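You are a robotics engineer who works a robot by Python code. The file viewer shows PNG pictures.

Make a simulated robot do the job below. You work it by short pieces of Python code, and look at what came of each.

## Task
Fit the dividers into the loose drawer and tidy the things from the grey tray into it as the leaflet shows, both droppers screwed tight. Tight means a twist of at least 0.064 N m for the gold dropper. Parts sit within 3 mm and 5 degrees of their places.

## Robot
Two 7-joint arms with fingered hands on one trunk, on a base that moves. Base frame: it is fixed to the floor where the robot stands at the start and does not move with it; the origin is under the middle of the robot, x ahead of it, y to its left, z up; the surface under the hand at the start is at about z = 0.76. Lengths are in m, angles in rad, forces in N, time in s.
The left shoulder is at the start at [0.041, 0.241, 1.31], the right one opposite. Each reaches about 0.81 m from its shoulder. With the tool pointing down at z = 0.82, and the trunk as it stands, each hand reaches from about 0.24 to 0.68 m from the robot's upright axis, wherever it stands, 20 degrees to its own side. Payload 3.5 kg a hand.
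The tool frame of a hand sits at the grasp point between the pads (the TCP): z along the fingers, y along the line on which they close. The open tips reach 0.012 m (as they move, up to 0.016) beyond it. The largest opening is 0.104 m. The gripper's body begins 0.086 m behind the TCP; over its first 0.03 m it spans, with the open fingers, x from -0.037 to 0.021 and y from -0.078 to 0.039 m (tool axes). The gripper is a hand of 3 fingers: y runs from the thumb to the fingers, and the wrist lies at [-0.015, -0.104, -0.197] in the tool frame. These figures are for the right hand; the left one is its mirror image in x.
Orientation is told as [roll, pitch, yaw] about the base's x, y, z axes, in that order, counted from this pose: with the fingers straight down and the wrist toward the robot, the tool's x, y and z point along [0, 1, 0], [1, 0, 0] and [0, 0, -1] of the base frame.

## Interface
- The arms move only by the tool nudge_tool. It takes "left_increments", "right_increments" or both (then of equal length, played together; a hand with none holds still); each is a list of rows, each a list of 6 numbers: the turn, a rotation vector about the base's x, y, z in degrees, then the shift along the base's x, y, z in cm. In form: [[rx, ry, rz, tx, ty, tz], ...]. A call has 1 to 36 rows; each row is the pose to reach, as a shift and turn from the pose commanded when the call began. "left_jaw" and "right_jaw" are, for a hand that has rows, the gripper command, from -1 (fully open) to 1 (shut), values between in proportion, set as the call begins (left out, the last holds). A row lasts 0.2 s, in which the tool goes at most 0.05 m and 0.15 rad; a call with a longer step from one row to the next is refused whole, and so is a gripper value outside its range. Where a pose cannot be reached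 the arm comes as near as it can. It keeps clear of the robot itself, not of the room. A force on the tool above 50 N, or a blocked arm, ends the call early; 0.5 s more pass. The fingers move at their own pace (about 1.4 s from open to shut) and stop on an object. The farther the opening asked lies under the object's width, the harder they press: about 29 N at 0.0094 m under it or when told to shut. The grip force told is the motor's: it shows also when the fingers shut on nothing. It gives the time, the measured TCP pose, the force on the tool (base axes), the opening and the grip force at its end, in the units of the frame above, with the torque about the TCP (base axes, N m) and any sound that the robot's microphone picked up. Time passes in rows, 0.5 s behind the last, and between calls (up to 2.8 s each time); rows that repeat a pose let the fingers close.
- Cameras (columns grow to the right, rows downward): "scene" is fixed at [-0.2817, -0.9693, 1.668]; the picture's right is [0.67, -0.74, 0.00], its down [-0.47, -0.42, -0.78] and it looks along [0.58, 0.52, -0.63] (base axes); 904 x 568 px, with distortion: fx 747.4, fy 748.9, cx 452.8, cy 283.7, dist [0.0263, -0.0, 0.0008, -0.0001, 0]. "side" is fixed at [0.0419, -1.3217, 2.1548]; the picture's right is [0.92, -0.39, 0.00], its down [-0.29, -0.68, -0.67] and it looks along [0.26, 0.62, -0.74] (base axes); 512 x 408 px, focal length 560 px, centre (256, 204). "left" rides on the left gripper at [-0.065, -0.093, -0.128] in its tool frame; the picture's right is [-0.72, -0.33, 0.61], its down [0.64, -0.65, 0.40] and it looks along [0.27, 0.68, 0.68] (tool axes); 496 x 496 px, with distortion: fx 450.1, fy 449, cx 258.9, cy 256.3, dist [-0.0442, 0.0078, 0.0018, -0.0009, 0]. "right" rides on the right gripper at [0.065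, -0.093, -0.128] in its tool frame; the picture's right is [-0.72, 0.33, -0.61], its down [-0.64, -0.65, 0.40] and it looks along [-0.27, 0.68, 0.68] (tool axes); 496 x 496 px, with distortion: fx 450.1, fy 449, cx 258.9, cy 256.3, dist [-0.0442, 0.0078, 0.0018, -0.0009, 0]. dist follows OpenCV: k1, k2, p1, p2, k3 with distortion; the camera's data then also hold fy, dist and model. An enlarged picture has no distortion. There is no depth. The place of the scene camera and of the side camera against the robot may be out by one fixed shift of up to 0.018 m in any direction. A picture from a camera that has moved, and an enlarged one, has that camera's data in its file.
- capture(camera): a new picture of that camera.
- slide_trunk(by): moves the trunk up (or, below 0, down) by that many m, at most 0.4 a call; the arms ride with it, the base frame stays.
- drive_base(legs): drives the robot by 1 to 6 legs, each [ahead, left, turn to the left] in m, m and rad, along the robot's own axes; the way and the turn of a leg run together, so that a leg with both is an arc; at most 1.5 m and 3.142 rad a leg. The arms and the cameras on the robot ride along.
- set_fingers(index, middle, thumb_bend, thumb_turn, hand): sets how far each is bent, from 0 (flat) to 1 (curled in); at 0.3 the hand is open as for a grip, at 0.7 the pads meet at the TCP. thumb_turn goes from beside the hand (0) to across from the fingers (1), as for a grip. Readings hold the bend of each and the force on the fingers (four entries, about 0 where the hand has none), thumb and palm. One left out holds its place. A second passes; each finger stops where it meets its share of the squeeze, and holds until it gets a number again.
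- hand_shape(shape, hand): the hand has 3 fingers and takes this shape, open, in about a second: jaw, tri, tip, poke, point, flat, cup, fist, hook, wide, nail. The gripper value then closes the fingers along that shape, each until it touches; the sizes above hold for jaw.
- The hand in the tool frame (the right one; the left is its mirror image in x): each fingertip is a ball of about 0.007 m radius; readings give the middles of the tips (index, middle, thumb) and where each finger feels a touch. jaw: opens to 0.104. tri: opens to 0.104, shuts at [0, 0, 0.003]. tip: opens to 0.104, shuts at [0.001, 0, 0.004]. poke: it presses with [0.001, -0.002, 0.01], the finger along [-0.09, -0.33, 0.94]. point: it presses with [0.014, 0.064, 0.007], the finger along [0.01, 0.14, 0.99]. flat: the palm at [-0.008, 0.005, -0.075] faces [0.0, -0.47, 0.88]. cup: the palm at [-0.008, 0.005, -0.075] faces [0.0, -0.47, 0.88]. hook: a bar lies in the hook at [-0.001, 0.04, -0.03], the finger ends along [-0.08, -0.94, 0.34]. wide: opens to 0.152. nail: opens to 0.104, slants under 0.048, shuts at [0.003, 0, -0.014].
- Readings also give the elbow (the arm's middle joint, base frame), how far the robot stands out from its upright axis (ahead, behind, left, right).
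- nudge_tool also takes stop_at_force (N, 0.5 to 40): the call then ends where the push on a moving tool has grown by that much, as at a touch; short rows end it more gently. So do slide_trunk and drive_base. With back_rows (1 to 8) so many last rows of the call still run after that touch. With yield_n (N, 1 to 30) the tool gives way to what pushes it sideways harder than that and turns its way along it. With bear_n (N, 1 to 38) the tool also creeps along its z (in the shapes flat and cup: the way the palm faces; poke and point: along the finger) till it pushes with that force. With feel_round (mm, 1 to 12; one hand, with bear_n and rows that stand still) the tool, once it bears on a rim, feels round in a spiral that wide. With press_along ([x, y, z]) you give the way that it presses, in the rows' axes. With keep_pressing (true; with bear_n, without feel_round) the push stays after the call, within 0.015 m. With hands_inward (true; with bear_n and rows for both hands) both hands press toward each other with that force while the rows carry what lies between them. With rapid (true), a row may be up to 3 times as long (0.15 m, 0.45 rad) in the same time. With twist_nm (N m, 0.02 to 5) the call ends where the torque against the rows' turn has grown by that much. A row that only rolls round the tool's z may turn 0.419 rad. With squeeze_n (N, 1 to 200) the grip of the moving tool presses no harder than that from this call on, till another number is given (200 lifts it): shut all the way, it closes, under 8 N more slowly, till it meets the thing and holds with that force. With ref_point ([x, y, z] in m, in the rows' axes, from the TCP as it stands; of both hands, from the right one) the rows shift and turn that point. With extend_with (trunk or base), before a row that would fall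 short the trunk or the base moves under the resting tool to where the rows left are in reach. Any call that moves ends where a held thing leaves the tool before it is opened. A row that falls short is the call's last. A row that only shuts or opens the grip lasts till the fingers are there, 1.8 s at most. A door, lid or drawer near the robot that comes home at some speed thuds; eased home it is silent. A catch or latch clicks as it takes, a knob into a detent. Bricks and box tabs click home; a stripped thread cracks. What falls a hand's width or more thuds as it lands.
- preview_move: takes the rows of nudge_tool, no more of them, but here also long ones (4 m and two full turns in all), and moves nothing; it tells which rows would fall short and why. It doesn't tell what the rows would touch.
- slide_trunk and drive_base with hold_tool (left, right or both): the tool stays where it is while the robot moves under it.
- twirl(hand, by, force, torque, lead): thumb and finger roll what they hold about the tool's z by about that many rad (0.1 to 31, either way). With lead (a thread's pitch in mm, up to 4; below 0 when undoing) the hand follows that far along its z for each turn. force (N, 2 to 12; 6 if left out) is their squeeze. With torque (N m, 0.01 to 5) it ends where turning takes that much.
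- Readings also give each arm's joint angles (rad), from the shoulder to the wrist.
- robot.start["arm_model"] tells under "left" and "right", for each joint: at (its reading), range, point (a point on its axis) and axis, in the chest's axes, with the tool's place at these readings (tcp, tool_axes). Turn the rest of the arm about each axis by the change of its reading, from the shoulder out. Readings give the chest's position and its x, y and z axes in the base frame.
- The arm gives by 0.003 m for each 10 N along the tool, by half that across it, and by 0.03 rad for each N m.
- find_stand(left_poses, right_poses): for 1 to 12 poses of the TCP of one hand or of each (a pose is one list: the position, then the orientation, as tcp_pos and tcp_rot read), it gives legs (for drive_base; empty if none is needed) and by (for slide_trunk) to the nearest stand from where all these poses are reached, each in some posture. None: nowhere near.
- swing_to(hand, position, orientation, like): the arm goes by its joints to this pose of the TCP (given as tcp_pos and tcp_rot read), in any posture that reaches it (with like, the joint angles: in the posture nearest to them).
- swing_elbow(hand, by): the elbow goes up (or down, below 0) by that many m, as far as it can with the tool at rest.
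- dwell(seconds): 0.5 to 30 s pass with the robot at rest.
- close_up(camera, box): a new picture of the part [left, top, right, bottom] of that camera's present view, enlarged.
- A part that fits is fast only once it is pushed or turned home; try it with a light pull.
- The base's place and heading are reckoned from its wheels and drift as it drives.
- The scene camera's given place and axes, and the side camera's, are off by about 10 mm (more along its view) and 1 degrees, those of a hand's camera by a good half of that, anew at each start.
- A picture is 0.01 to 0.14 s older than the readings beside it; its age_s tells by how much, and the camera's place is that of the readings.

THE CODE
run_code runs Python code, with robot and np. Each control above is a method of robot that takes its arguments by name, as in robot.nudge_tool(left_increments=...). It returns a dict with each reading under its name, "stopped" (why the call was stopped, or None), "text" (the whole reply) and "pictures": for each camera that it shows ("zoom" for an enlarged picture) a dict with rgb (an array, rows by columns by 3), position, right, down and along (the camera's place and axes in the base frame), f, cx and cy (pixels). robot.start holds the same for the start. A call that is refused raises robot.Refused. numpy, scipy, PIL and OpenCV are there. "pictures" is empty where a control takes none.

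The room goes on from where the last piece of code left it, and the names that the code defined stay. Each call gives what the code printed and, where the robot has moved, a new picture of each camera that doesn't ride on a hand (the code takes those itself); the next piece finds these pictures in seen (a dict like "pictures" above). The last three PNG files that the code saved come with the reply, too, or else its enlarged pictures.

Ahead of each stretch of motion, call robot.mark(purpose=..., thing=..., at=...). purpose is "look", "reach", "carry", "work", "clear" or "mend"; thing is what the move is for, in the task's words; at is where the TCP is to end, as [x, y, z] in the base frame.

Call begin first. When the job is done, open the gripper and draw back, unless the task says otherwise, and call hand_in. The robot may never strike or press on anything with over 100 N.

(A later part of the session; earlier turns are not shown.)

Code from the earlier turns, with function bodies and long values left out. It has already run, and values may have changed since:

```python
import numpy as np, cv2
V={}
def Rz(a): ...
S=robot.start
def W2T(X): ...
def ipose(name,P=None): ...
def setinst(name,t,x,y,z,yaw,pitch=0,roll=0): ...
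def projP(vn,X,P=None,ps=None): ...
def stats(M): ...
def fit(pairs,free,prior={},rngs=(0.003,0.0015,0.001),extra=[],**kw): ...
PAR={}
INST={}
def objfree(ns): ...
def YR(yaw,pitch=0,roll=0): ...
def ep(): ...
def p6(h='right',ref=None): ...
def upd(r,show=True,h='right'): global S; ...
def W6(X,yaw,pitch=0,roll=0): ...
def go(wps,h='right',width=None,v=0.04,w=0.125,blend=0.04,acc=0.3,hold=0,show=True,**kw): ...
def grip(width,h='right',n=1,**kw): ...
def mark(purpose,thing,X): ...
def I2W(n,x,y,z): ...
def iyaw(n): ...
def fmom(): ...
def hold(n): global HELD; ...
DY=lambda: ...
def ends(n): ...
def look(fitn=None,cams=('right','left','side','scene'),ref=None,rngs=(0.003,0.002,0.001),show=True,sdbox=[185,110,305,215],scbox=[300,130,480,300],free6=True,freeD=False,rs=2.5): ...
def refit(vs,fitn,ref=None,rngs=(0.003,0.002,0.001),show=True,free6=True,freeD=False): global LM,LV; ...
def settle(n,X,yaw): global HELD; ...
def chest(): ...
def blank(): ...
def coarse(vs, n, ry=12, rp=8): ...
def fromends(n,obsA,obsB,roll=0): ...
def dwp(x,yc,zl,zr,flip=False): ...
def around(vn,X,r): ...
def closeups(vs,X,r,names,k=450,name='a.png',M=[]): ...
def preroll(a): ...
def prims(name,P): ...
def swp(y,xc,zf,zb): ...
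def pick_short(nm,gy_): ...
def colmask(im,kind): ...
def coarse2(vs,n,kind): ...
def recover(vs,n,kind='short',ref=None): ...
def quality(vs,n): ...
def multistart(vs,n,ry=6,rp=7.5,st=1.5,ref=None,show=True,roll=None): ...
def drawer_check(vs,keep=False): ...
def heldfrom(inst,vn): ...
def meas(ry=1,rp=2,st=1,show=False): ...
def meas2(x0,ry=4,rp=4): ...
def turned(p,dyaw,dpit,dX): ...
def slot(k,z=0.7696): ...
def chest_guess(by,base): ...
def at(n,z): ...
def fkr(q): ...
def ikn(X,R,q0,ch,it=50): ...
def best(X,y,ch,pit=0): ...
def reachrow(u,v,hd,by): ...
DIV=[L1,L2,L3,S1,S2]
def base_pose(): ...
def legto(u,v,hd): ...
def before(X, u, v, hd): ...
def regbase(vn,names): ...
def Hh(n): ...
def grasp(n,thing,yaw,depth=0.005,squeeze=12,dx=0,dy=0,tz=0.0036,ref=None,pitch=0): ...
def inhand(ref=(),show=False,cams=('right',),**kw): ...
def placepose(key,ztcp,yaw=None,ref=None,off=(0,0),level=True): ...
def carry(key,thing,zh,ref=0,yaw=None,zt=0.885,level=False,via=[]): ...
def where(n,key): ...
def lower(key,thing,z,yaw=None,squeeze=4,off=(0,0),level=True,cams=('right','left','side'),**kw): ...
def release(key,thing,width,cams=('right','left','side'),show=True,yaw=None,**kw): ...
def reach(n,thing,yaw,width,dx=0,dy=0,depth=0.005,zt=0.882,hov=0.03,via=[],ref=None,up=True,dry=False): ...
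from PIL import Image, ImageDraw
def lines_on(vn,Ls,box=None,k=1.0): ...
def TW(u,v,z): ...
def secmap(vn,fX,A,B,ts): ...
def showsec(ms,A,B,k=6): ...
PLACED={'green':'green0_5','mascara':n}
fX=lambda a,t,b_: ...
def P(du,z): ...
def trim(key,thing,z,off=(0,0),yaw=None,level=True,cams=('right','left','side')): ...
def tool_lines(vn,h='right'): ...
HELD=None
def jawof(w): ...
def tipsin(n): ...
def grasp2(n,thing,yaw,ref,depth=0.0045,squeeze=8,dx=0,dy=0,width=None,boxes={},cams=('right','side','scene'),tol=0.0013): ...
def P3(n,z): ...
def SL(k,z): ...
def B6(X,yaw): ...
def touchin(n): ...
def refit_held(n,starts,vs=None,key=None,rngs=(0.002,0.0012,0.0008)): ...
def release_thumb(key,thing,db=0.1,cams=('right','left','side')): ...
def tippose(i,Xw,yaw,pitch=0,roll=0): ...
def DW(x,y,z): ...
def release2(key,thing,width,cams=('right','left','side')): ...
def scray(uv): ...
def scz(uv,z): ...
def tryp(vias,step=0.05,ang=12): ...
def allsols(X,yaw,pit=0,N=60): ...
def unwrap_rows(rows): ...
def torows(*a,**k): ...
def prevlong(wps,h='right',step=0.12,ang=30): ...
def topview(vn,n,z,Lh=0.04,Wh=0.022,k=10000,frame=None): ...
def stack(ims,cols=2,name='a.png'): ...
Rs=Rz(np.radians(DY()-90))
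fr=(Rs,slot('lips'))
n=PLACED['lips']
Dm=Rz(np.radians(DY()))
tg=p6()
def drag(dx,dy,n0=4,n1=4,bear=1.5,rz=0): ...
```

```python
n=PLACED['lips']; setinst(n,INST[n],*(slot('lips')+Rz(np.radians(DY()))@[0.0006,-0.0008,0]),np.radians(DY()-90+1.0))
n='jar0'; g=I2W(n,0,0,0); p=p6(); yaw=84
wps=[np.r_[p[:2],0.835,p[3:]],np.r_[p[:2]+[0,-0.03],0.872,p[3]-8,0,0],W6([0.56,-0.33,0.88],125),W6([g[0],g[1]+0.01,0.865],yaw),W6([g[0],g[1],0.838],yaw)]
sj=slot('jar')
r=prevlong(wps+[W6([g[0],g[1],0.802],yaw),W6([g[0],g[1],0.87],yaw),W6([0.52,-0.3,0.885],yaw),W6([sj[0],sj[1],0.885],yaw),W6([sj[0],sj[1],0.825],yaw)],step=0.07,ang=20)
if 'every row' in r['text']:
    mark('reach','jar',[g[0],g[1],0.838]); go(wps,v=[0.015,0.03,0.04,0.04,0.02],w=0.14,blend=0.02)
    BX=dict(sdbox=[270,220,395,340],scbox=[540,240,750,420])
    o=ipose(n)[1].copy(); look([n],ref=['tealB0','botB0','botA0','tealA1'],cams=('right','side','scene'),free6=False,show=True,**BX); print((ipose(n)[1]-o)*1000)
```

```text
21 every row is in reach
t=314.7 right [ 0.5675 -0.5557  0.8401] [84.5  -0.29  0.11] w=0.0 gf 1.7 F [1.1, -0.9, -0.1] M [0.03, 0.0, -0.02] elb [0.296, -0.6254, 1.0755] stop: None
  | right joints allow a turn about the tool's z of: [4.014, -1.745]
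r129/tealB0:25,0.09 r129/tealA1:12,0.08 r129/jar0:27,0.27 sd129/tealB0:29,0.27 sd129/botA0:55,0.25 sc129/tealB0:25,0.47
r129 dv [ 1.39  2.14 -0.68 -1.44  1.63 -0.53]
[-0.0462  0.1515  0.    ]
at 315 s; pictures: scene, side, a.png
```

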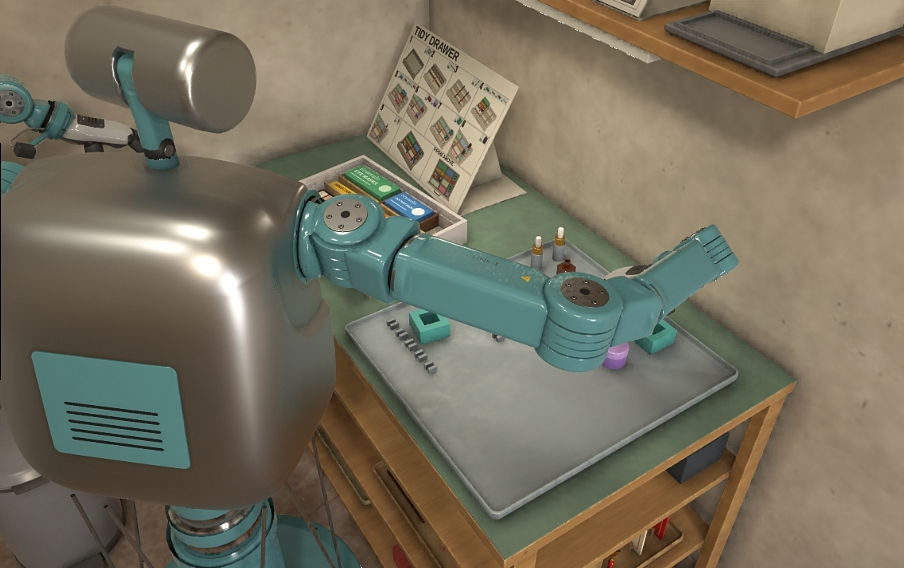

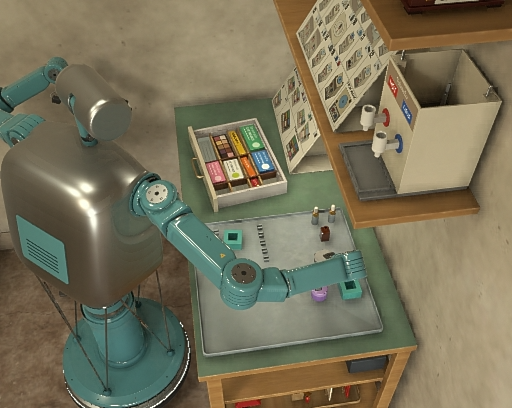

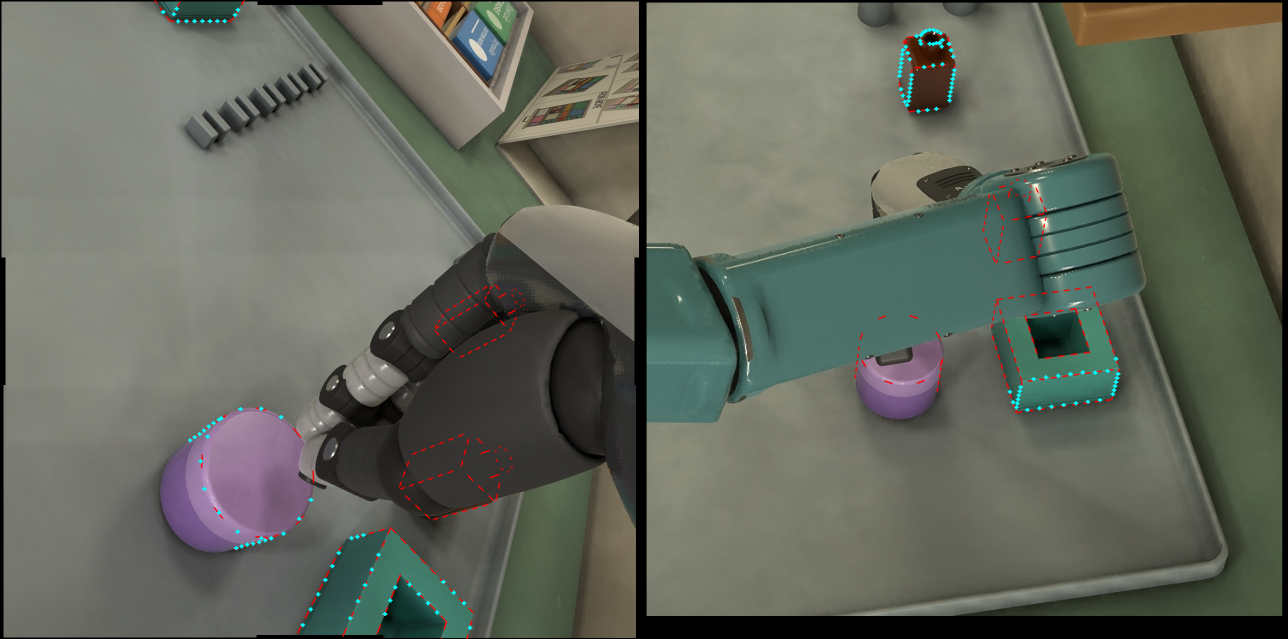

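```python
n='jar0'; yaw=84; g=at(n,0.7669+Hh(n)-0.0068+0.0034)+YR(yaw)@[0.002,0.001,0]; mark('reach','jar',g)
go([W6(g+[0,0,0.026],yaw),W6(g+[0,0,0.012],yaw),W6(g,yaw)],width=0.059,squeeze_n=7,v=[0.004,0.007,0.005],blend=0.003,stop_at_force=3); fmom()
look([n],ref=['tealB0','botB0','botA0','tealA1'],cams=('right','side','scene'),free6=False,show=False,**BX); print(np.round(tipsin(n),1),PAR[n+':yaw'])
e=tipsin(n)[:,2].mean()-(Hh(n)*1000-6.8); print(e)
if not S['stopped'] and abs(e)<1.8:
    grip(0.0,squeeze_n=7); fmom()
    if S['right_grasp_force']<5: r=robot.dwell(seconds=0.5); upd(r); fmom()
    look([n],ref=['tealB0','botB0','botA0','tealA1'],cams=('right','side','scene'),free6=False,show=True,**BX); hold(n); print(touchin(n),HELD['t'])
else: blank()
```

```text
t=317.1 right [ 0.5597 -0.5553  0.8018] [83.87  0.11 -0.17] w=59.2 gf 0.0 F [0.1, -0.1, 0.6] M [0.02, 0.01, 0.01] elb [0.2982, -0.6274, 1.0704] stop: None
  | right joints allow a turn about the tool's z of: [1.047, -1.745]
fingers [0.0, 0.0, 0.0, 0.0, 0.0, 0.0] touch None tips [[0.0052, 0.0367, 0.0044], [-0.0108, 0.0373, 0.0039], [-0.0002, -0.0383, 0.0024]] moment None
r130/tealB0:5,0.08 r130/jar0:17,0.18 sd130/tealB0:3,0.08 sd130/botA0:55,0.26 sc130/tealB0:8,0.66 sc130/botA0:8,0.25
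r130 dv [ 0.31  1.4  -0.01 -1.34  0.35 -1.67]
[[ -5.9  39.7  28.7]
 [ 10.1  38.5  29.3]
 [ -8.6 -35.5  30.9]] 0.0
-0.8221714228949928
t=318.6 right [ 0.5597 -0.5554  0.8017] [83.87  0.11 -0.23] w=41.5 gf 7.1 F [0.2, 0.9, 0.2] M [0.01, 0.01, 0.01] elb [0.2982, -0.6274, 1.0704] stop: None
  | left_mean force: [-0.19, -0.16, -0.1] | right_mean force: [-0.22, -0.06, 0.07] | right_touch: [[0.0034, 0.0222, 0.004], [-0.0088, 0.022, 0.0043], [0.0005, -0.0233, 0.0034]] | right joints allow a turn about the tool's z of: [1.047, -1.745]
fingers [3.8, 2.5, 0.1, 0.0, 6.4, 0.0] touch [[0.0034, 0.0222, 0.004], [-0.0088, 0.022, 0.0043], [0.0005, -0.0233, 0.0034]] tips [[0.006, 0.0276, 0.0035], [-0.0112, 0.0271, 0.0043], [-0.0009, -0.0286, 0.0032]] moment 0.012280000000000003
r131/tealB0:7,0.05 r131/jar0:11,0.25 sd131/tealB0:3,0.08 sd131/botA0:55,0.26 sc131/tealB0:8,0.66 sc131/botA0:8,0.26
r131 dv [ 0.56  1.28  0.1  -1.72  0.44 -1.52]
[[-5.7, 24.3, 29.2], [6.4, 22.8, 29.0], [-7.7, -21.2, 29.9]] [-0.0048 -0.0013  0.0333]
at 319 s; pictures: scene, side, a.png
```

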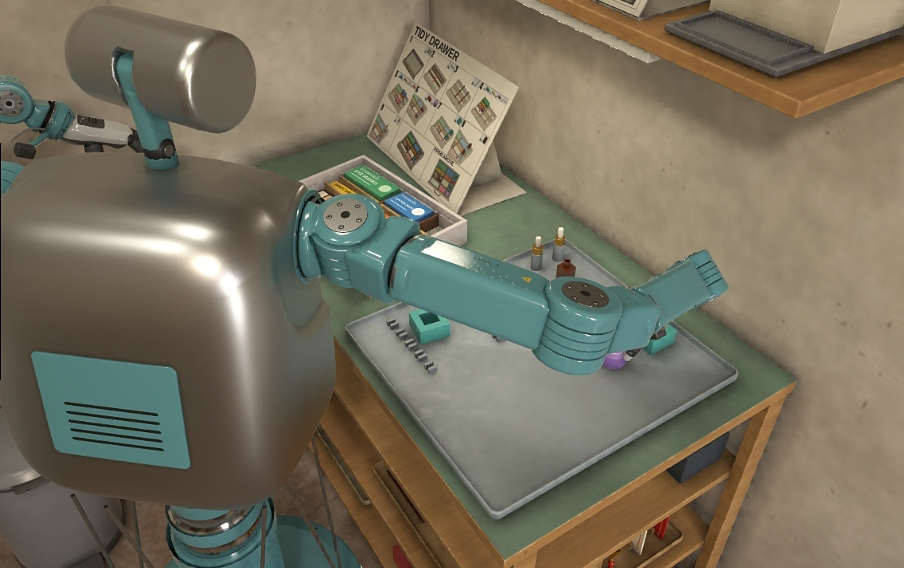

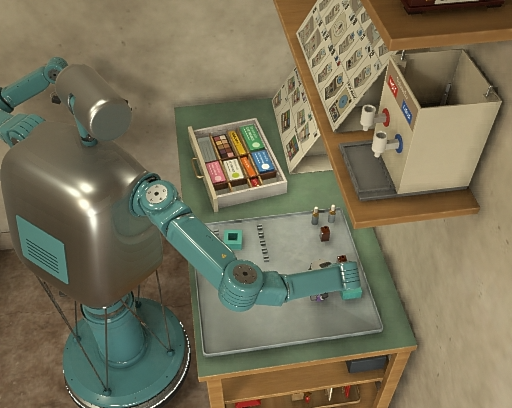

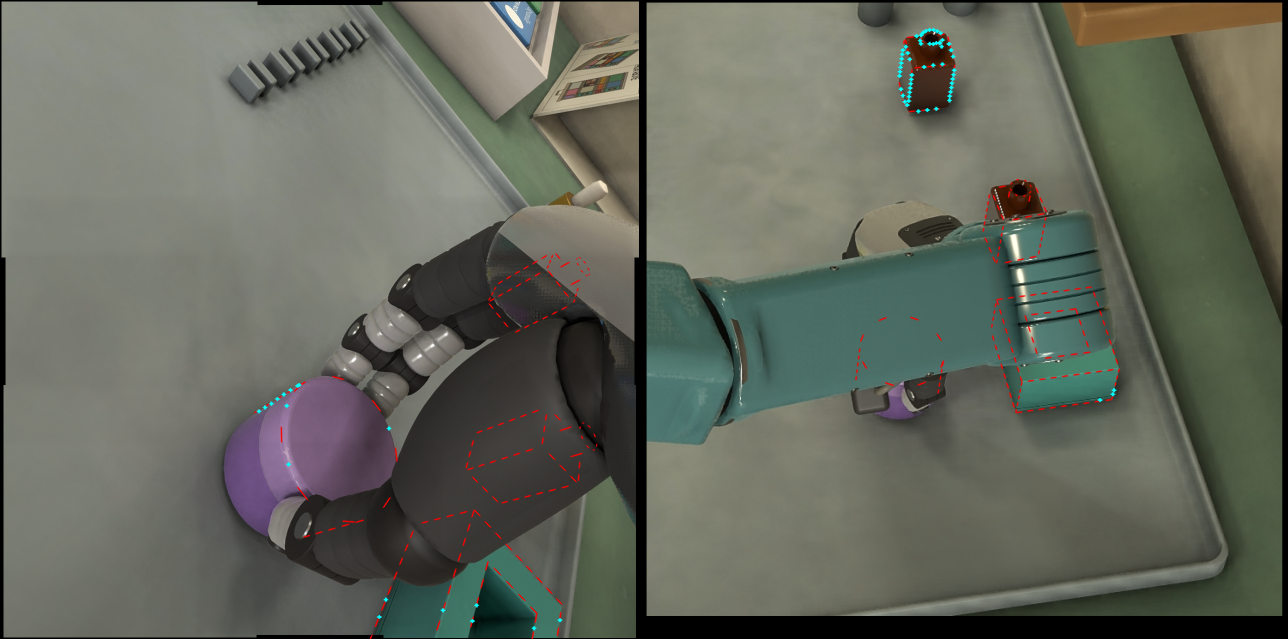

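```python
HELD['t']=np.array([-0.003,-0.0014,0.034]); p=p6()
def cylpose(key,z,yaw,off=(0,0)):
    X=slot(key)+Rz(np.radians(DY()))@[off[0],off[1],0]-YR(yaw)@HELD['t']; X[2]=z; return W6(X,yaw)
tg=cylpose('jar',0.864,84); mark('carry','jar',tg)
go([np.r_[p[:2],0.865,p[3:]],W6([0.52,-0.3,0.885],84),np.r_[tg[:2],0.882,tg[3:]],tg],v=[0.025,0.04,0.04,0.012],blend=0.03); fmom()
look(ref=['D']+DIV,cams=('right','left','side'),show=False,free6=False); n=HELD['n']
pr={n+':z':(PAR[n+':z'],0.002)}; M,sd=fit([(v,n) for v in LV],[n+':x',n+':y',n+':z'],pr,rngs=(0.002,0.001),step=0.004); print(stats(M)); hold(n); where(n,'jar'); print(HELD['t']); closeups(LV,I2W(n,0,0,0.02),0.045,[n],k=480,M=M)
```

```text
t=322.8 right [ 0.4466 -0.0779  0.8644] [83.75  0.11 -0.  ] w=40.5 gf 6.7 F [-0.8, 0.6, -1.1] M [0.01, 0.02, 0.01] elb [0.4823, -0.4539, 1.1103] stop: None
  | right_touch: [[0.0036, 0.022, 0.0042], [-0.0085, 0.0214, 0.004], [0.0002, -0.024, 0.003]] | right joints allow a turn about the tool's z of: [2.269, -3.491]
fingers [4.0, 2.7, 0.0, 0.1, 6.3, 0.0] touch [[0.0036, 0.022, 0.0042], [-0.0085, 0.0214, 0.004], [0.0002, -0.024, 0.003]] tips [[0.0065, 0.026, 0.0045], [-0.0109, 0.0268, 0.0044], [-0.0009, -0.0286, 0.0032]] moment 0.009810000000000003
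r132/D:187,0.18 r132/L1_3:3,0.49 r132/L2_4:7,0.21 r132/L3b_5:37,0.32 r132/S1_11:10,0.10 r132/S2_19:18,0.03 r132/jar0_1:12,0.30 l132/D:236,0.28 l132/L1_3:65,0.27 l132/L2_4:68,0.11 l132/L3b_5:86,0.18 l132/S1_11:55,0.27 l132/S2_19:48,0.12 l132/jar0_1:13,0.17 sd132/D:159,0.24 sd132/L1_3:6,0.12 sd132/L2_4:1,0.11 sd132/L3b_5:12,0.74 sd132/S1_11:2,0.18
r132 dv [-0.71  1.92 -1.68 -1.77  1.98 -1.99]
r132/jar0_1:19,0.25 l132/jar0_1:18,0.23
jar0_1 off slot mm [ 1.8  0.5 61.4] yaw 95.9 pitch 0.2 roll -0.0
[-0.0053 -0.0016  0.0314]
at 323 s; pictures: scene, side, a.png
```

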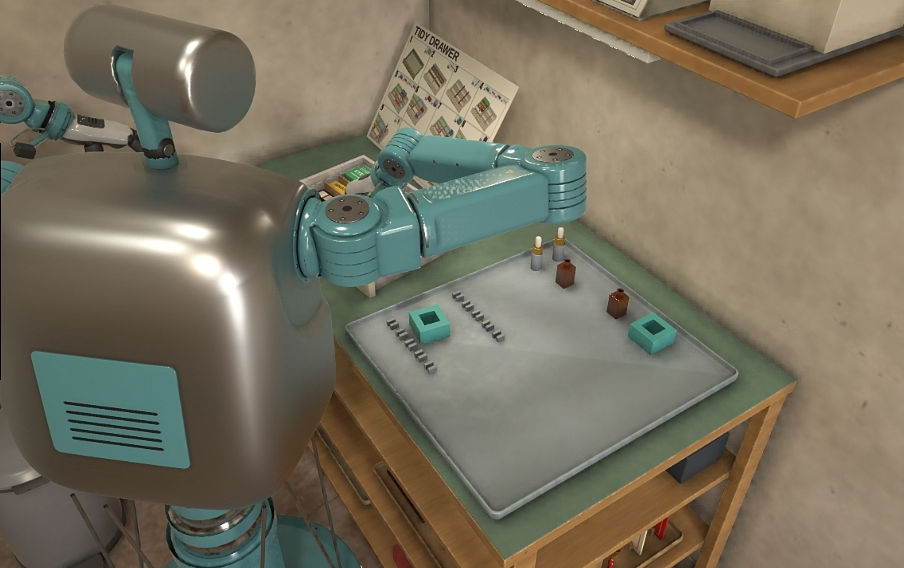

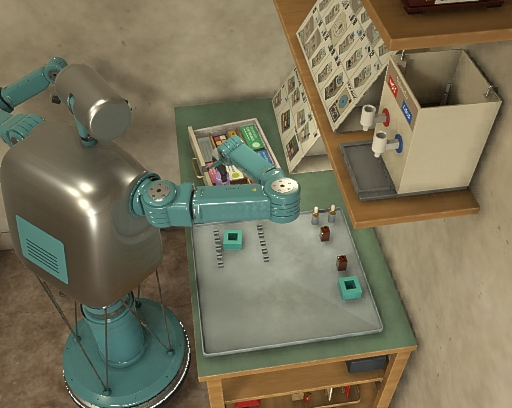

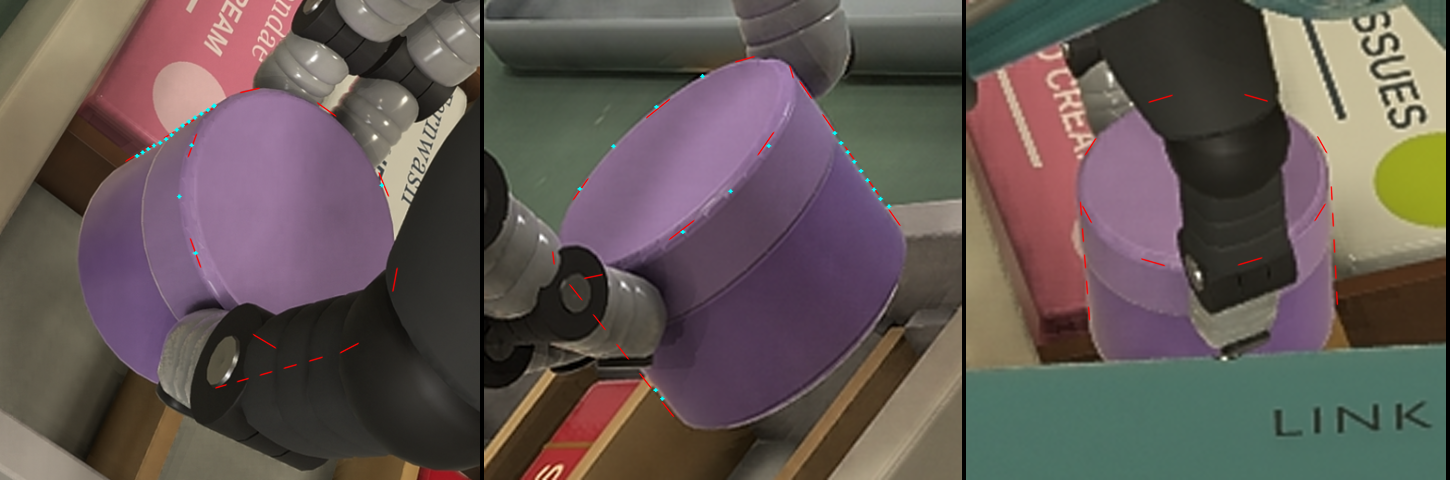

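```python
def jarfit():
    look(ref=['D']+DIV,cams=('right','left','side'),show=False,free6=False); n=HELD['n']
    pr={n+':z':(PAR[n+':z'],0.002)}; M,sd=fit([(v,n) for v in LV],[n+':x',n+':y',n+':z'],pr,rngs=(0.002,0.001),step=0.004); print(stats(M)); hold(n); d=where(n,'jar'); closeups(LV,I2W(n,0,0,0.02),0.045,[n],k=480,M=M); return d
tg=p6(); tg[:3]+=Dm@[-0.0013,-0.0005,-0.0342]; tg[4:]=0; mid=tg.copy(); mid[2]+=0.016; mark('carry','jar',tg)
go([mid,tg],v=0.006,w=0.02,blend=0.003,stop_at_force=3,squeeze_n=5); fmom(); d=jarfit()
```

```text
t=324.6 right [ 0.4462 -0.0788  0.8296] [83.75 -0.29 -0.11] w=41.1 gf 4.5 F [-0.4, 0.0, -0.6] M [-0.01, -0.01, 0.0] elb [0.482, -0.4511, 1.0915] stop: None
  | right_touch: [[0.0044, 0.0223, 0.0042], [-0.0094, 0.022, 0.0043], [-0.0008, -0.0226, 0.0028]] | right joints allow a turn about the tool's z of: [2.269, -3.491]
fingers [3.1, 1.9, 0.0, 0.0, 5.1, 0.1] touch [[0.0044, 0.0223, 0.0042], [-0.0094, 0.022, 0.0043], [-0.0008, -0.0226, 0.0028]] tips [[0.006, 0.027, 0.0042], [-0.0115, 0.027, 0.0037], [-0.0009, -0.0286, 0.0032]] moment 0.0001399999999999995
r133/D:192,0.16 r133/L1_3:2,0.38 r133/L2_4:4,0.13 r133/L3b_5:31,0.33 r133/S1_11:8,0.14 r133/S2_19:9,0.11 r133/jar0_2:9,0.32 l133/D:239,0.30 l133/L1_3:60,0.27 l133/L2_4:60,0.13 l133/L3b_5:73,0.18 l133/S1_11:55,0.25 l133/S2_19:48,0.07 l133/jar0_2:7,0.21 sd133/D:190,0.23 sd133/L1_3:17,0.14 sd133/L2_4:13,0.14 sd133/L3b_5:16,0.71 sd133/S1_11:8,0.11
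r133 dv [ 0.05  1.69 -1.13 -1.46  1.71 -1.04]
r133/jar0_2:13,0.42 l133/jar0_2:9,0.21
jar0_2 off slot mm [ 2.4 -0.2 27.3] yaw 96.0 pitch -0.1 roll 0.4
at 325 s; pictures: scene, side, a.png
```

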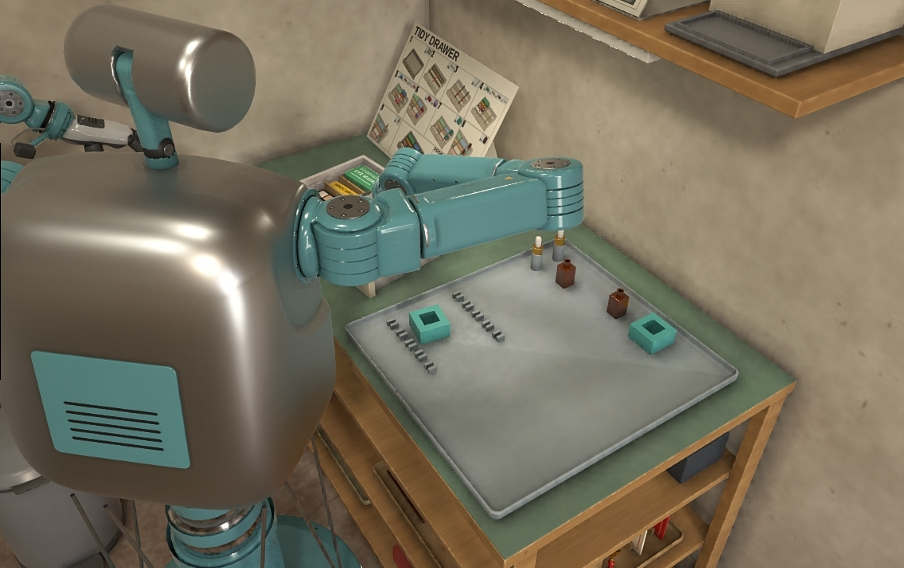

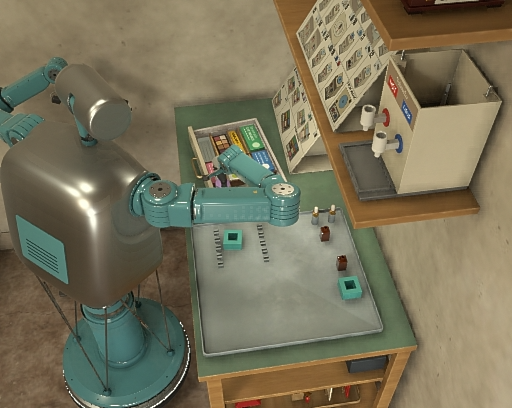

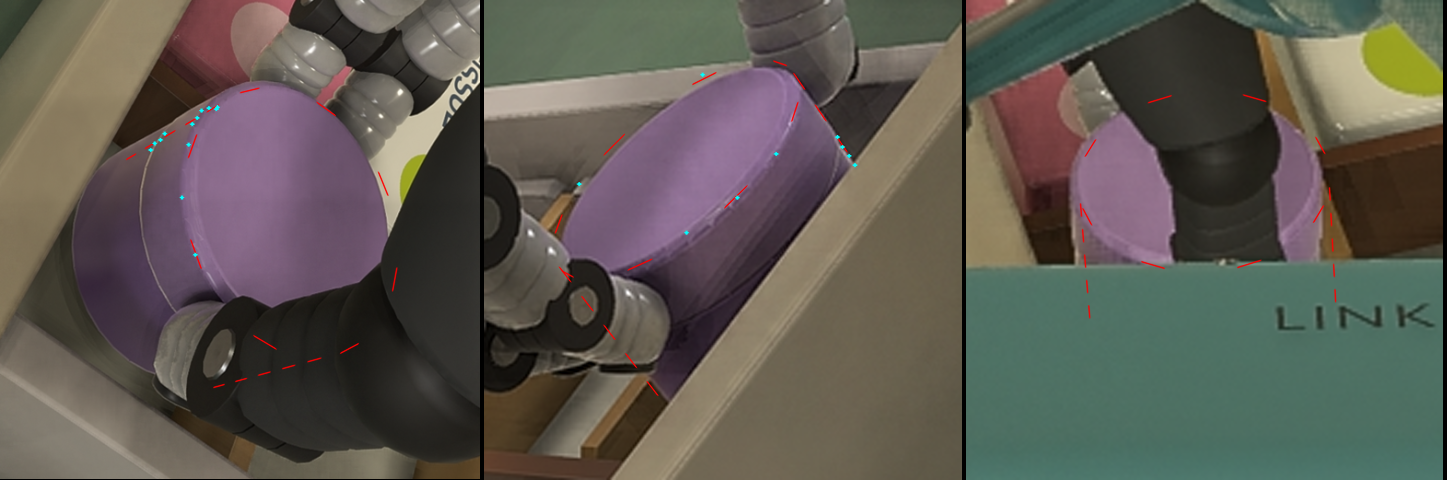

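```python
n=HELD['n']; X=ipose(n)[1]+Dm@[-0.0019,0.0003,-0.0004]
for k,x in zip('xyz',X): PAR[n+':'+k]=x
pr={n+':z':(PAR[n+':z'],0.001)}; M,sd=fit([(v,n) for v in LV],[n+':x',n+':y',n+':z'],pr,rngs=(0.001,0.0007),step=0.004); print(stats(M)); hold(n); d=where(n,'jar')
if np.hypot(d[0],d[1])<1.3:
    mark('clear','jar',p6()[:3]); grip(0.052); fmom()
    X=ipose(n)[1].copy(); X[2]=0.7696; settle(n,X,0); PLACED['jar']=n
    look([n],ref=['D']+DIV,cams=('right','left','side'),show=False,free6=False,rngs=(0.003,0.002,0.001)); where(n,'jar'); M=[]
closeups(LV,I2W(n,0,0,0.03),0.045,[n],k=480,M=M)
```

```text
r133/jar0_2:19,0.10 l133/jar0_2:8,0.14
jar0_2 off slot mm [ 0.8  0.8 26.8] yaw 96.0 pitch -0.1 roll 0.4
t=325.8 right [ 0.4462 -0.0787  0.8297] [83.75 -0.29 -0.23] w=49.8 gf 0.1 F [0.0, -0.4, -0.9] M [0.03, 0.0, -0.01] elb [0.482, -0.4511, 1.0915] stop: None
  | left_mean force: [0.21, 0.03, -0.03] | right_mean force: [0.23, 0.03, -0.15] | right joints allow a turn about the tool's z of: [2.269, -3.491]
fingers [0.0, 0.0, 0.0, 0.0, 0.1, 0.1] touch None tips [[0.006, 0.0318, 0.0047], [-0.0118, 0.033, 0.0043], [-0.0006, -0.0338, 0.0029]] moment None
r134/D:189,0.18 r134/L1_3:2,0.46 r134/L2_4:3,0.23 r134/L3b_5:43,0.27 r134/S1_11:8,0.08 r134/S2_19:22,0.04 r134/jar0_2:13,0.17 l134/D:258,0.29 l134/L1_3:57,0.26 l134/L2_4:57,0.13 l134/L3b_5:75,0.20 l134/S1_11:55,0.26 l134/S2_19:48,0.07 l134/jar0_2:6,0.49 sd134/D:190,0.23 sd134/L1_3:17,0.13 sd134/L2_4:13,0.14 sd134/L3b_5:16,0.71 sd134/S1_11:8,0.12
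r134 dv [ 0.11  1.11 -1.2  -1.39  1.6  -1.05]
jar0_2 off slot mm [-1.2  0.8  0. ] yaw 96.1 pitch 0.0 roll 0.0
at 326 s; pictures: scene, side, a.png
```

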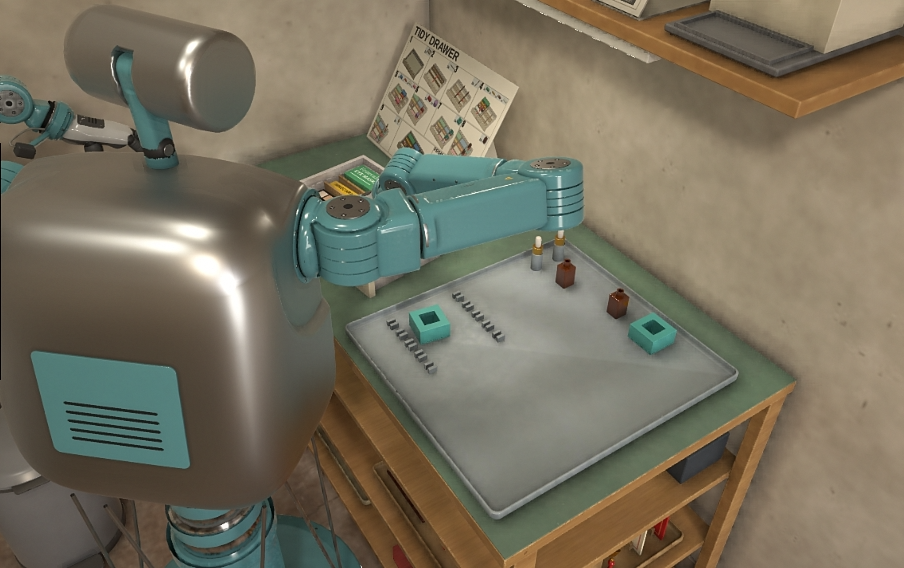

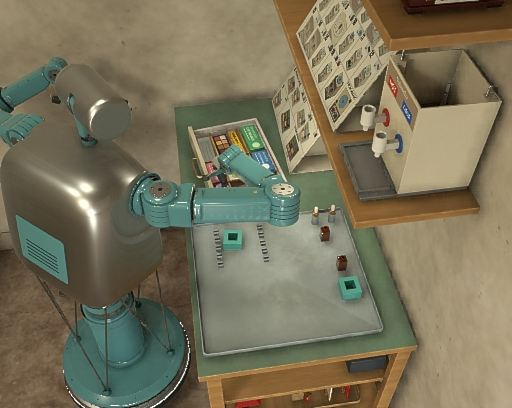

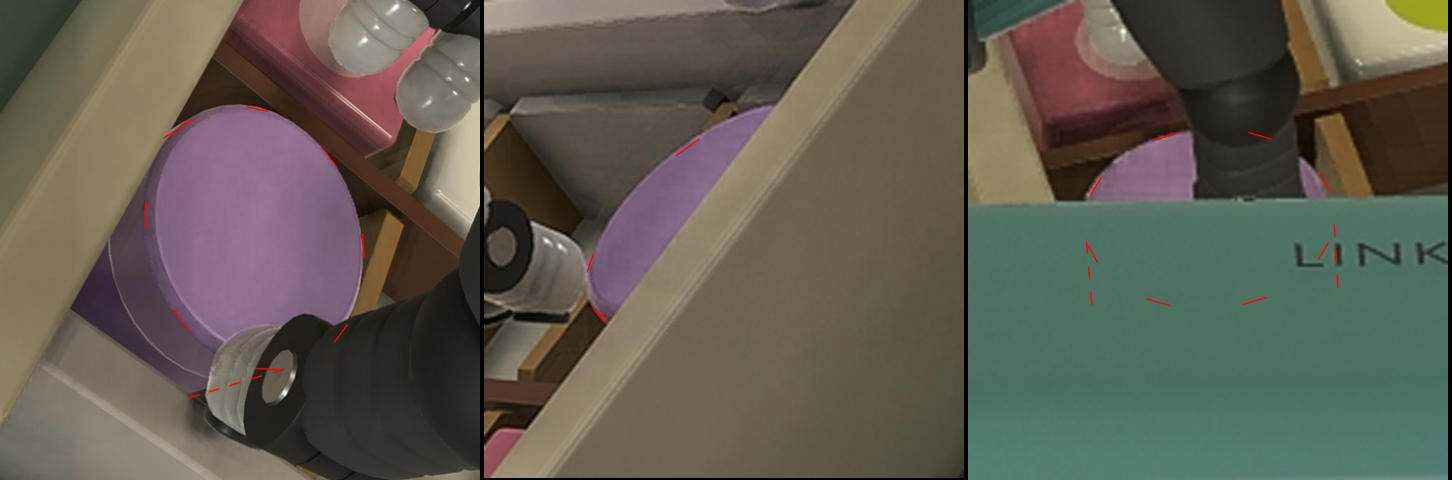

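```python
n='tealB0'; yaw=iyaw(n)+90; print(iyaw(n),W2T(ipose(n)[1]))
def wallpt(n,yaw,z): return at(n,z)+YR(yaw)@[0.002,0.0213+0.001,0]
g=wallpt(n,yaw,0.826); p=p6(); sa=slot('tealA')
wps=[np.r_[p[:2],0.868,p[3:]],W6([0.54,-0.3,0.885],80),W6([g[0]-0.005,g[1]+0.005,0.875],yaw),W6(g,yaw)]
r=prevlong(wps+[W6([g[0],g[1],0.795],yaw),W6([g[0],g[1],0.88],yaw),W6([0.6,-0.3,0.895],80),W6([sa[0],sa[1]+0.02,0.885],84),W6([sa[0],sa[1]+0.02,0.81],84)],step=0.07,ang=20)
if 'every row' in r['text']:
    mark('reach','teal holder',g); go(wps,width=0.023,v=[0.02,0.04,0.04,0.018],blend=0.025)
    BX=dict(sdbox=[290,220,395,340],scbox=[540,240,750,420])
    o=ipose(n)[1].copy(); look([n],ref=['botB0','botA0','tealA1','stA','stB','dropA0','dropB0','D'],cams=('right','side','scene'),free6=False,show=True,**BX); print((ipose(n)[1]-o)*1000,iyaw(n))
```

```text
-14.446261913425383 [0.4578 0.1956 0.7669]
23 every row is in reach
t=330.3 right [ 0.656  -0.5571  0.8273] [76.07  0.11  0.29] w=23.1 gf 0.1 F [0.0, 0.2, 0.7] M [-0.02, -0.02, -0.03] elb [0.3873, -0.5773, 1.0926] stop: None
  | right joints allow a turn about the tool's z of: [1.047, -0.349]
r135/botB0:23,0.37 r135/botA0:59,0.29 r135/stA:14,0.05 r135/stB:15,0.08 r135/dropA0:22,0.20 r135/dropB0:23,0.16 r135/D:2,0.16 r135/tealB0:57,0.10 sd135/botA0:20,0.37 sd135/tealB0:47,0.14 sc135/botB0:12,0.32 sc135/tealB0:73,0.16
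r135 dv [ 0.26  2.98 -3.16 -0.73  1.28 -0.49]
[0.0539 0.1418 0.    ] -14.582730307263235
at 330 s; pictures: scene, side, a.png
```

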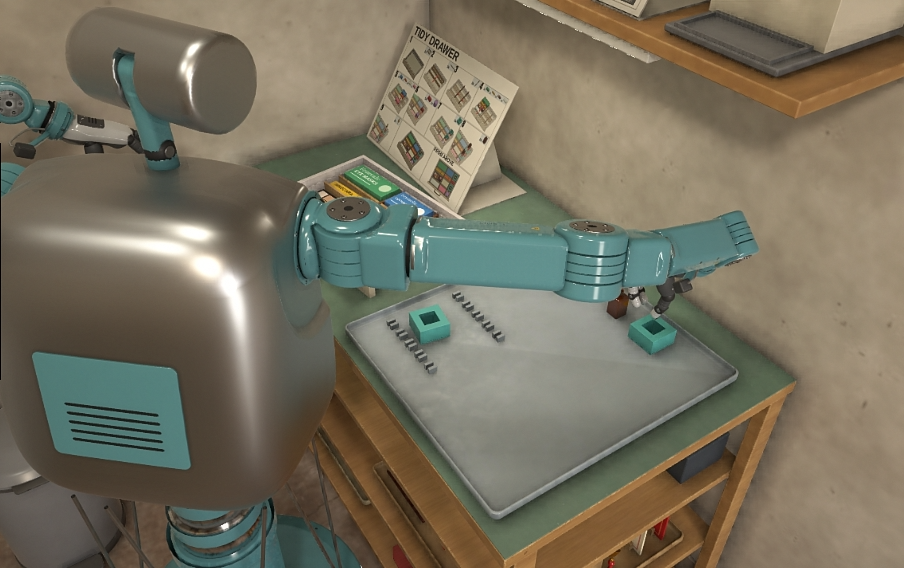

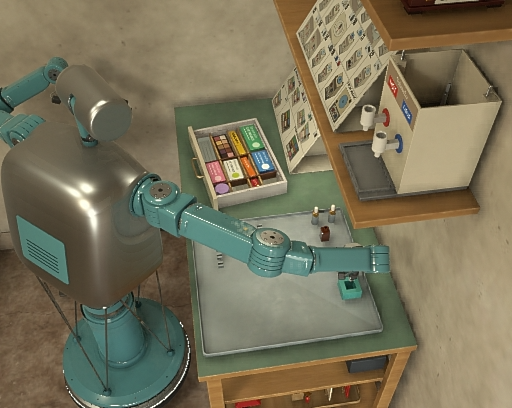

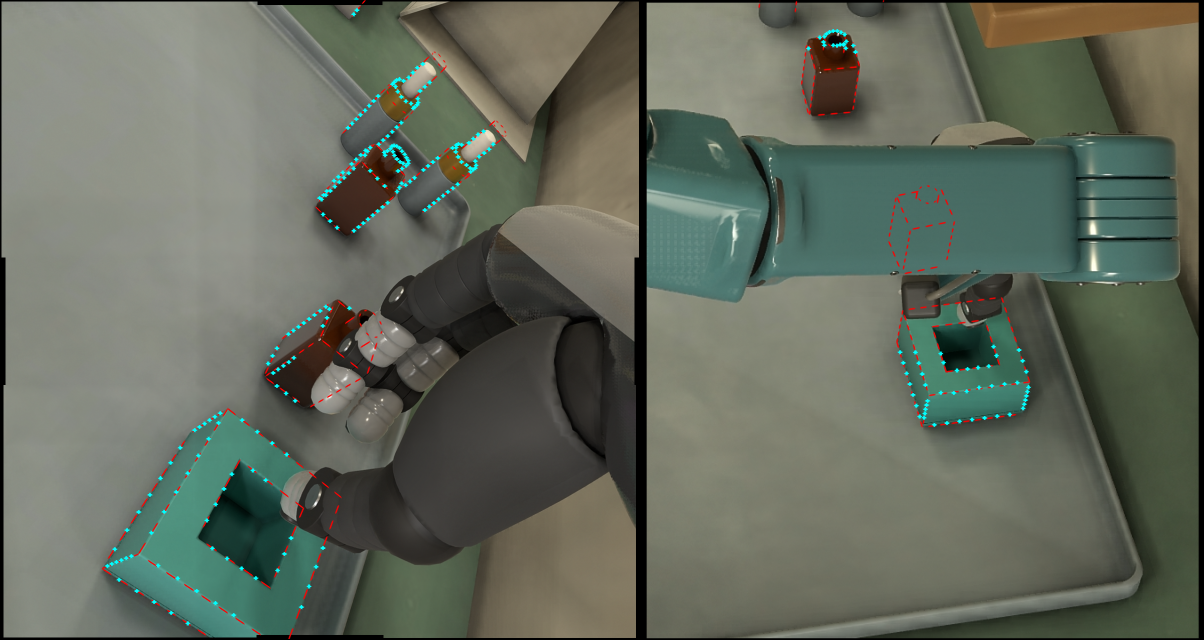

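```python
def pinch_holder(n,yaw,ref,BX,depth=0.0055,squeeze=10):
    g=wallpt(n,yaw,0.7669+Hh(n)-depth+0.0034); mark('reach','teal holder',g)
    go([W6(g+[0,0,0.015],yaw),W6(g,yaw)],v=[0.012,0.005],blend=0.004,stop_at_force=3)
    if S['stopped']: return False
    look([n],ref=ref,cams=('right','side','scene'),free6=False,show=False,**BX); g=wallpt(n,yaw,g[2]); e=p6()[:3]-g; print('err',np.round(e*1000,1))
    if abs(e[2])>0.002 or np.hypot(*e[:2])>0.0035: go([W6(g,yaw)],v=0.003,stop_at_force=3)
    grip(0.0,squeeze_n=squeeze); fmom()
    if S['right_grasp_force']<0.6*squeeze: upd(robot.dwell(seconds=0.5)); fmom()
    look([n],ref=ref,cams=('right','side','scene'),free6=False,show=True,**BX); hold(n); print(HELD['t'],touchin(n),iyaw(n)); return True
pinch_holder('tealB0',iyaw('tealB0')+90,['botB0','botA0','stA','stB','dropA0','dropB0'],BX)
```

```text
t=332.0 right [ 0.6535 -0.5564  0.7987] [75.33  0.   -0.29] w=23.1 gf 0.1 F [-0.7, -0.7, -0.4] M [0.0, -0.03, -0.02] elb [0.3896, -0.5727, 1.0873] stop: None
  | right joints allow a turn about the tool's z of: [0.873, -0.349]
r136/botB0:18,0.12 r136/botA0:59,0.24 r136/stA:13,0.05 r136/stB:16,0.08 r136/dropA0:23,0.22 r136/dropB0:23,0.15 r136/tealB0:52,0.15 sd136/botA0:30,0.26 sd136/tealB0:30,0.29 sc136/botB0:9,0.33 sc136/tealB0:61,0.19
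r136 dv [-1.96  2.64 -3.25 -0.15  0.65 -0.35]
err [-0.5  0.3  2.3]
t=332.8 right [ 0.6547 -0.5573  0.7962] [75.33 -0.11 -0.29] w=23.1 gf 0.1 F [0.6, 0.3, 0.5] M [0.04, 0.03, -0.01] elb [0.3948, -0.5712, 1.0851] stop: None
  | right joints allow a turn about the tool's z of: [0.873, -0.175]
t=333.9 right [ 0.6547 -0.5574  0.7962] [75.33  0.   -0.29] w=10.0 gf 10.0 F [0.2, 1.1, 0.8] M [0.03, -0.02, -0.01] elb [0.3948, -0.5712, 1.0851] stop: None
  | left_mean force: [0.07, -0.11, -0.21] | right_mean force: [0.09, 0.11, 0.03] | right_touch: [[0.0073, 0.0058, 0.0038], [-0.0107, 0.0066, 0.0033], [0.0, -0.0076, 0.003]] | right joints allow a turn about the tool's z of: [0.873, -0.175]
fingers [5.0, 2.1, 0.0, 0.0, 7.1, 0.1] touch [[0.0073, 0.0058, 0.0038], [-0.0107, 0.0066, 0.0033], [0.0, -0.0076, 0.003]] tips [[0.006, 0.0112, 0.0043], [-0.0115, 0.0127, 0.0048], [-0.0001, -0.0127, 0.0035]] moment -0.014029999999999997
r137/botB0:20,0.14 r137/botA0:59,0.27 r137/stA:13,0.06 r137/stB:16,0.07 r137/dropA0:23,0.21 r137/dropB0:23,0.17 r137/tealB0:48,0.16 sd137/botA0:29,0.27 sd137/tealB0:30,0.24 sc137/botB0:9,0.33 sc137/tealB0:57,0.32
r137 dv [-0.02  2.75 -2.31 -1.98  0.5  -0.76]
[-0.0032 -0.0217  0.0286] [[-10.5, 27.5, 24.7], [7.5, 28.3, 25.3], [-3.3, 14.1, 25.5]] -14.669434560788694
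at 334 s; pictures: scene, side, a.png
```

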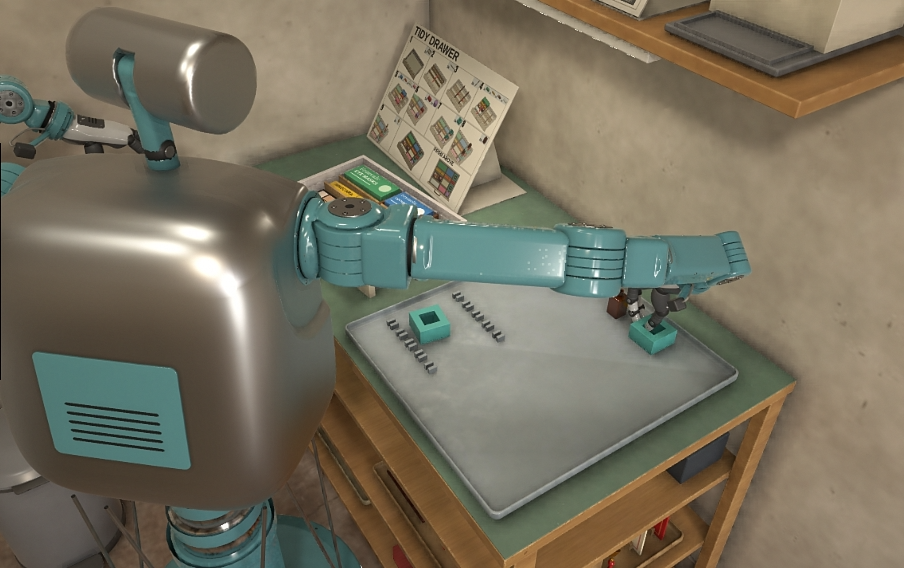

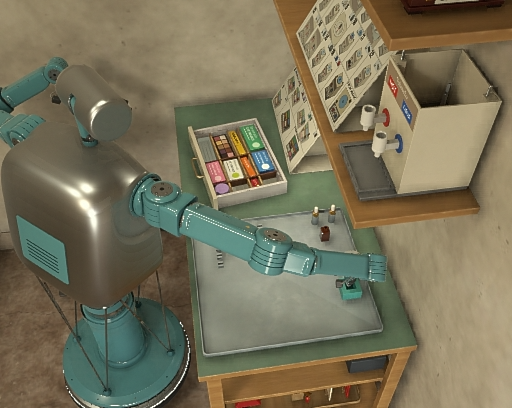

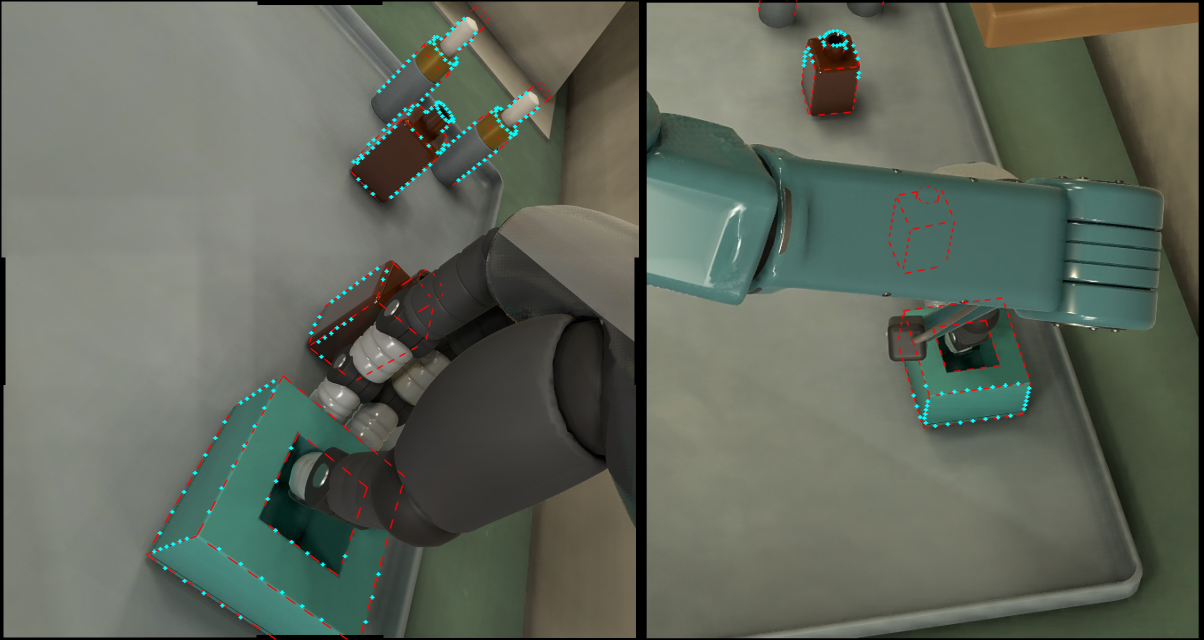

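```python
p=p6(); tg=placepose('tealA',0.856,yaw=DY(),ref=84,level=False); print(tg); mark('carry','teal holder',tg)
go([np.r_[p[:2],0.82,p[3:]],np.r_[p[:2]+[-0.01,0],0.878,p[3:]],W6([0.6,-0.3,0.888],80),np.r_[tg[:2],0.88,tg[3:]],tg],v=[0.012,0.03,0.04,0.04,0.012],blend=0.02); fmom()
look(ref=['D']+DIV,cams=('right','left','side'),show=False); n=HELD['n']; where(n,'tealA'); print(HELD['t']); closeups(LV,I2W(n,0,0,0.015),0.055,[n],k=480,M=LM)
```

```text
[ 0.6151 -0.0744  0.856  83.7971  0.      0.    ]
t=338.5 right [ 0.6164 -0.0749  0.8544] [84.04 -0.34 -0.17] w=9.7 gf 10.0 F [0.2, 0.0, 0.0] M [0.05, 0.04, 0.03] elb [0.4905, -0.4253, 1.0959] stop: None
  | right_touch: [[0.0057, 0.0056, 0.0039], [-0.0106, 0.0058, 0.0044], [0.0003, -0.0069, 0.0034]] | right joints allow a turn about the tool's z of: [3.491, -1.396]
fingers [5.9, 3.3, 0.0, 0.0, 9.3, 0.0] touch [[0.0057, 0.0056, 0.0039], [-0.0106, 0.0058, 0.0044], [0.0003, -0.0069, 0.0034]] tips [[0.006, 0.0112, 0.0043], [-0.0108, 0.011, 0.0041], [-0.0001, -0.0127, 0.0035]] moment 0.004139999999999997
r138/D:115,0.24 r138/L1_3:125,0.21 r138/L2_4:90,0.09 r138/L3b_5:73,0.27 r138/S1_11:55,0.15 r138/S2_19:34,0.11 r138/tealB0_1:48,0.22 l138/D:281,0.29 l138/L1_3:68,0.24 l138/L2_4:72,0.14 l138/L3b_5:79,0.18 l138/S1_11:55,0.30 l138/S2_19:47,0.10 l138/tealB0_1:47,0.26 sd138/D:158,0.24 sd138/L1_3:35,0.23 sd138/L2_4:35,0.11 sd138/L3b_5:33,0.55 sd138/S1_11:28,0.10
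r138 dv [ 2.95 -1.39 -3.91 -1.34  2.57 -2.09]
tealB0_1 off slot mm [-0.9 -0.6 56.6] yaw 90.6 pitch -0.0 roll -0.4
[-0.0025 -0.0246  0.0259]
at 338 s; pictures: scene, side, a.png
```

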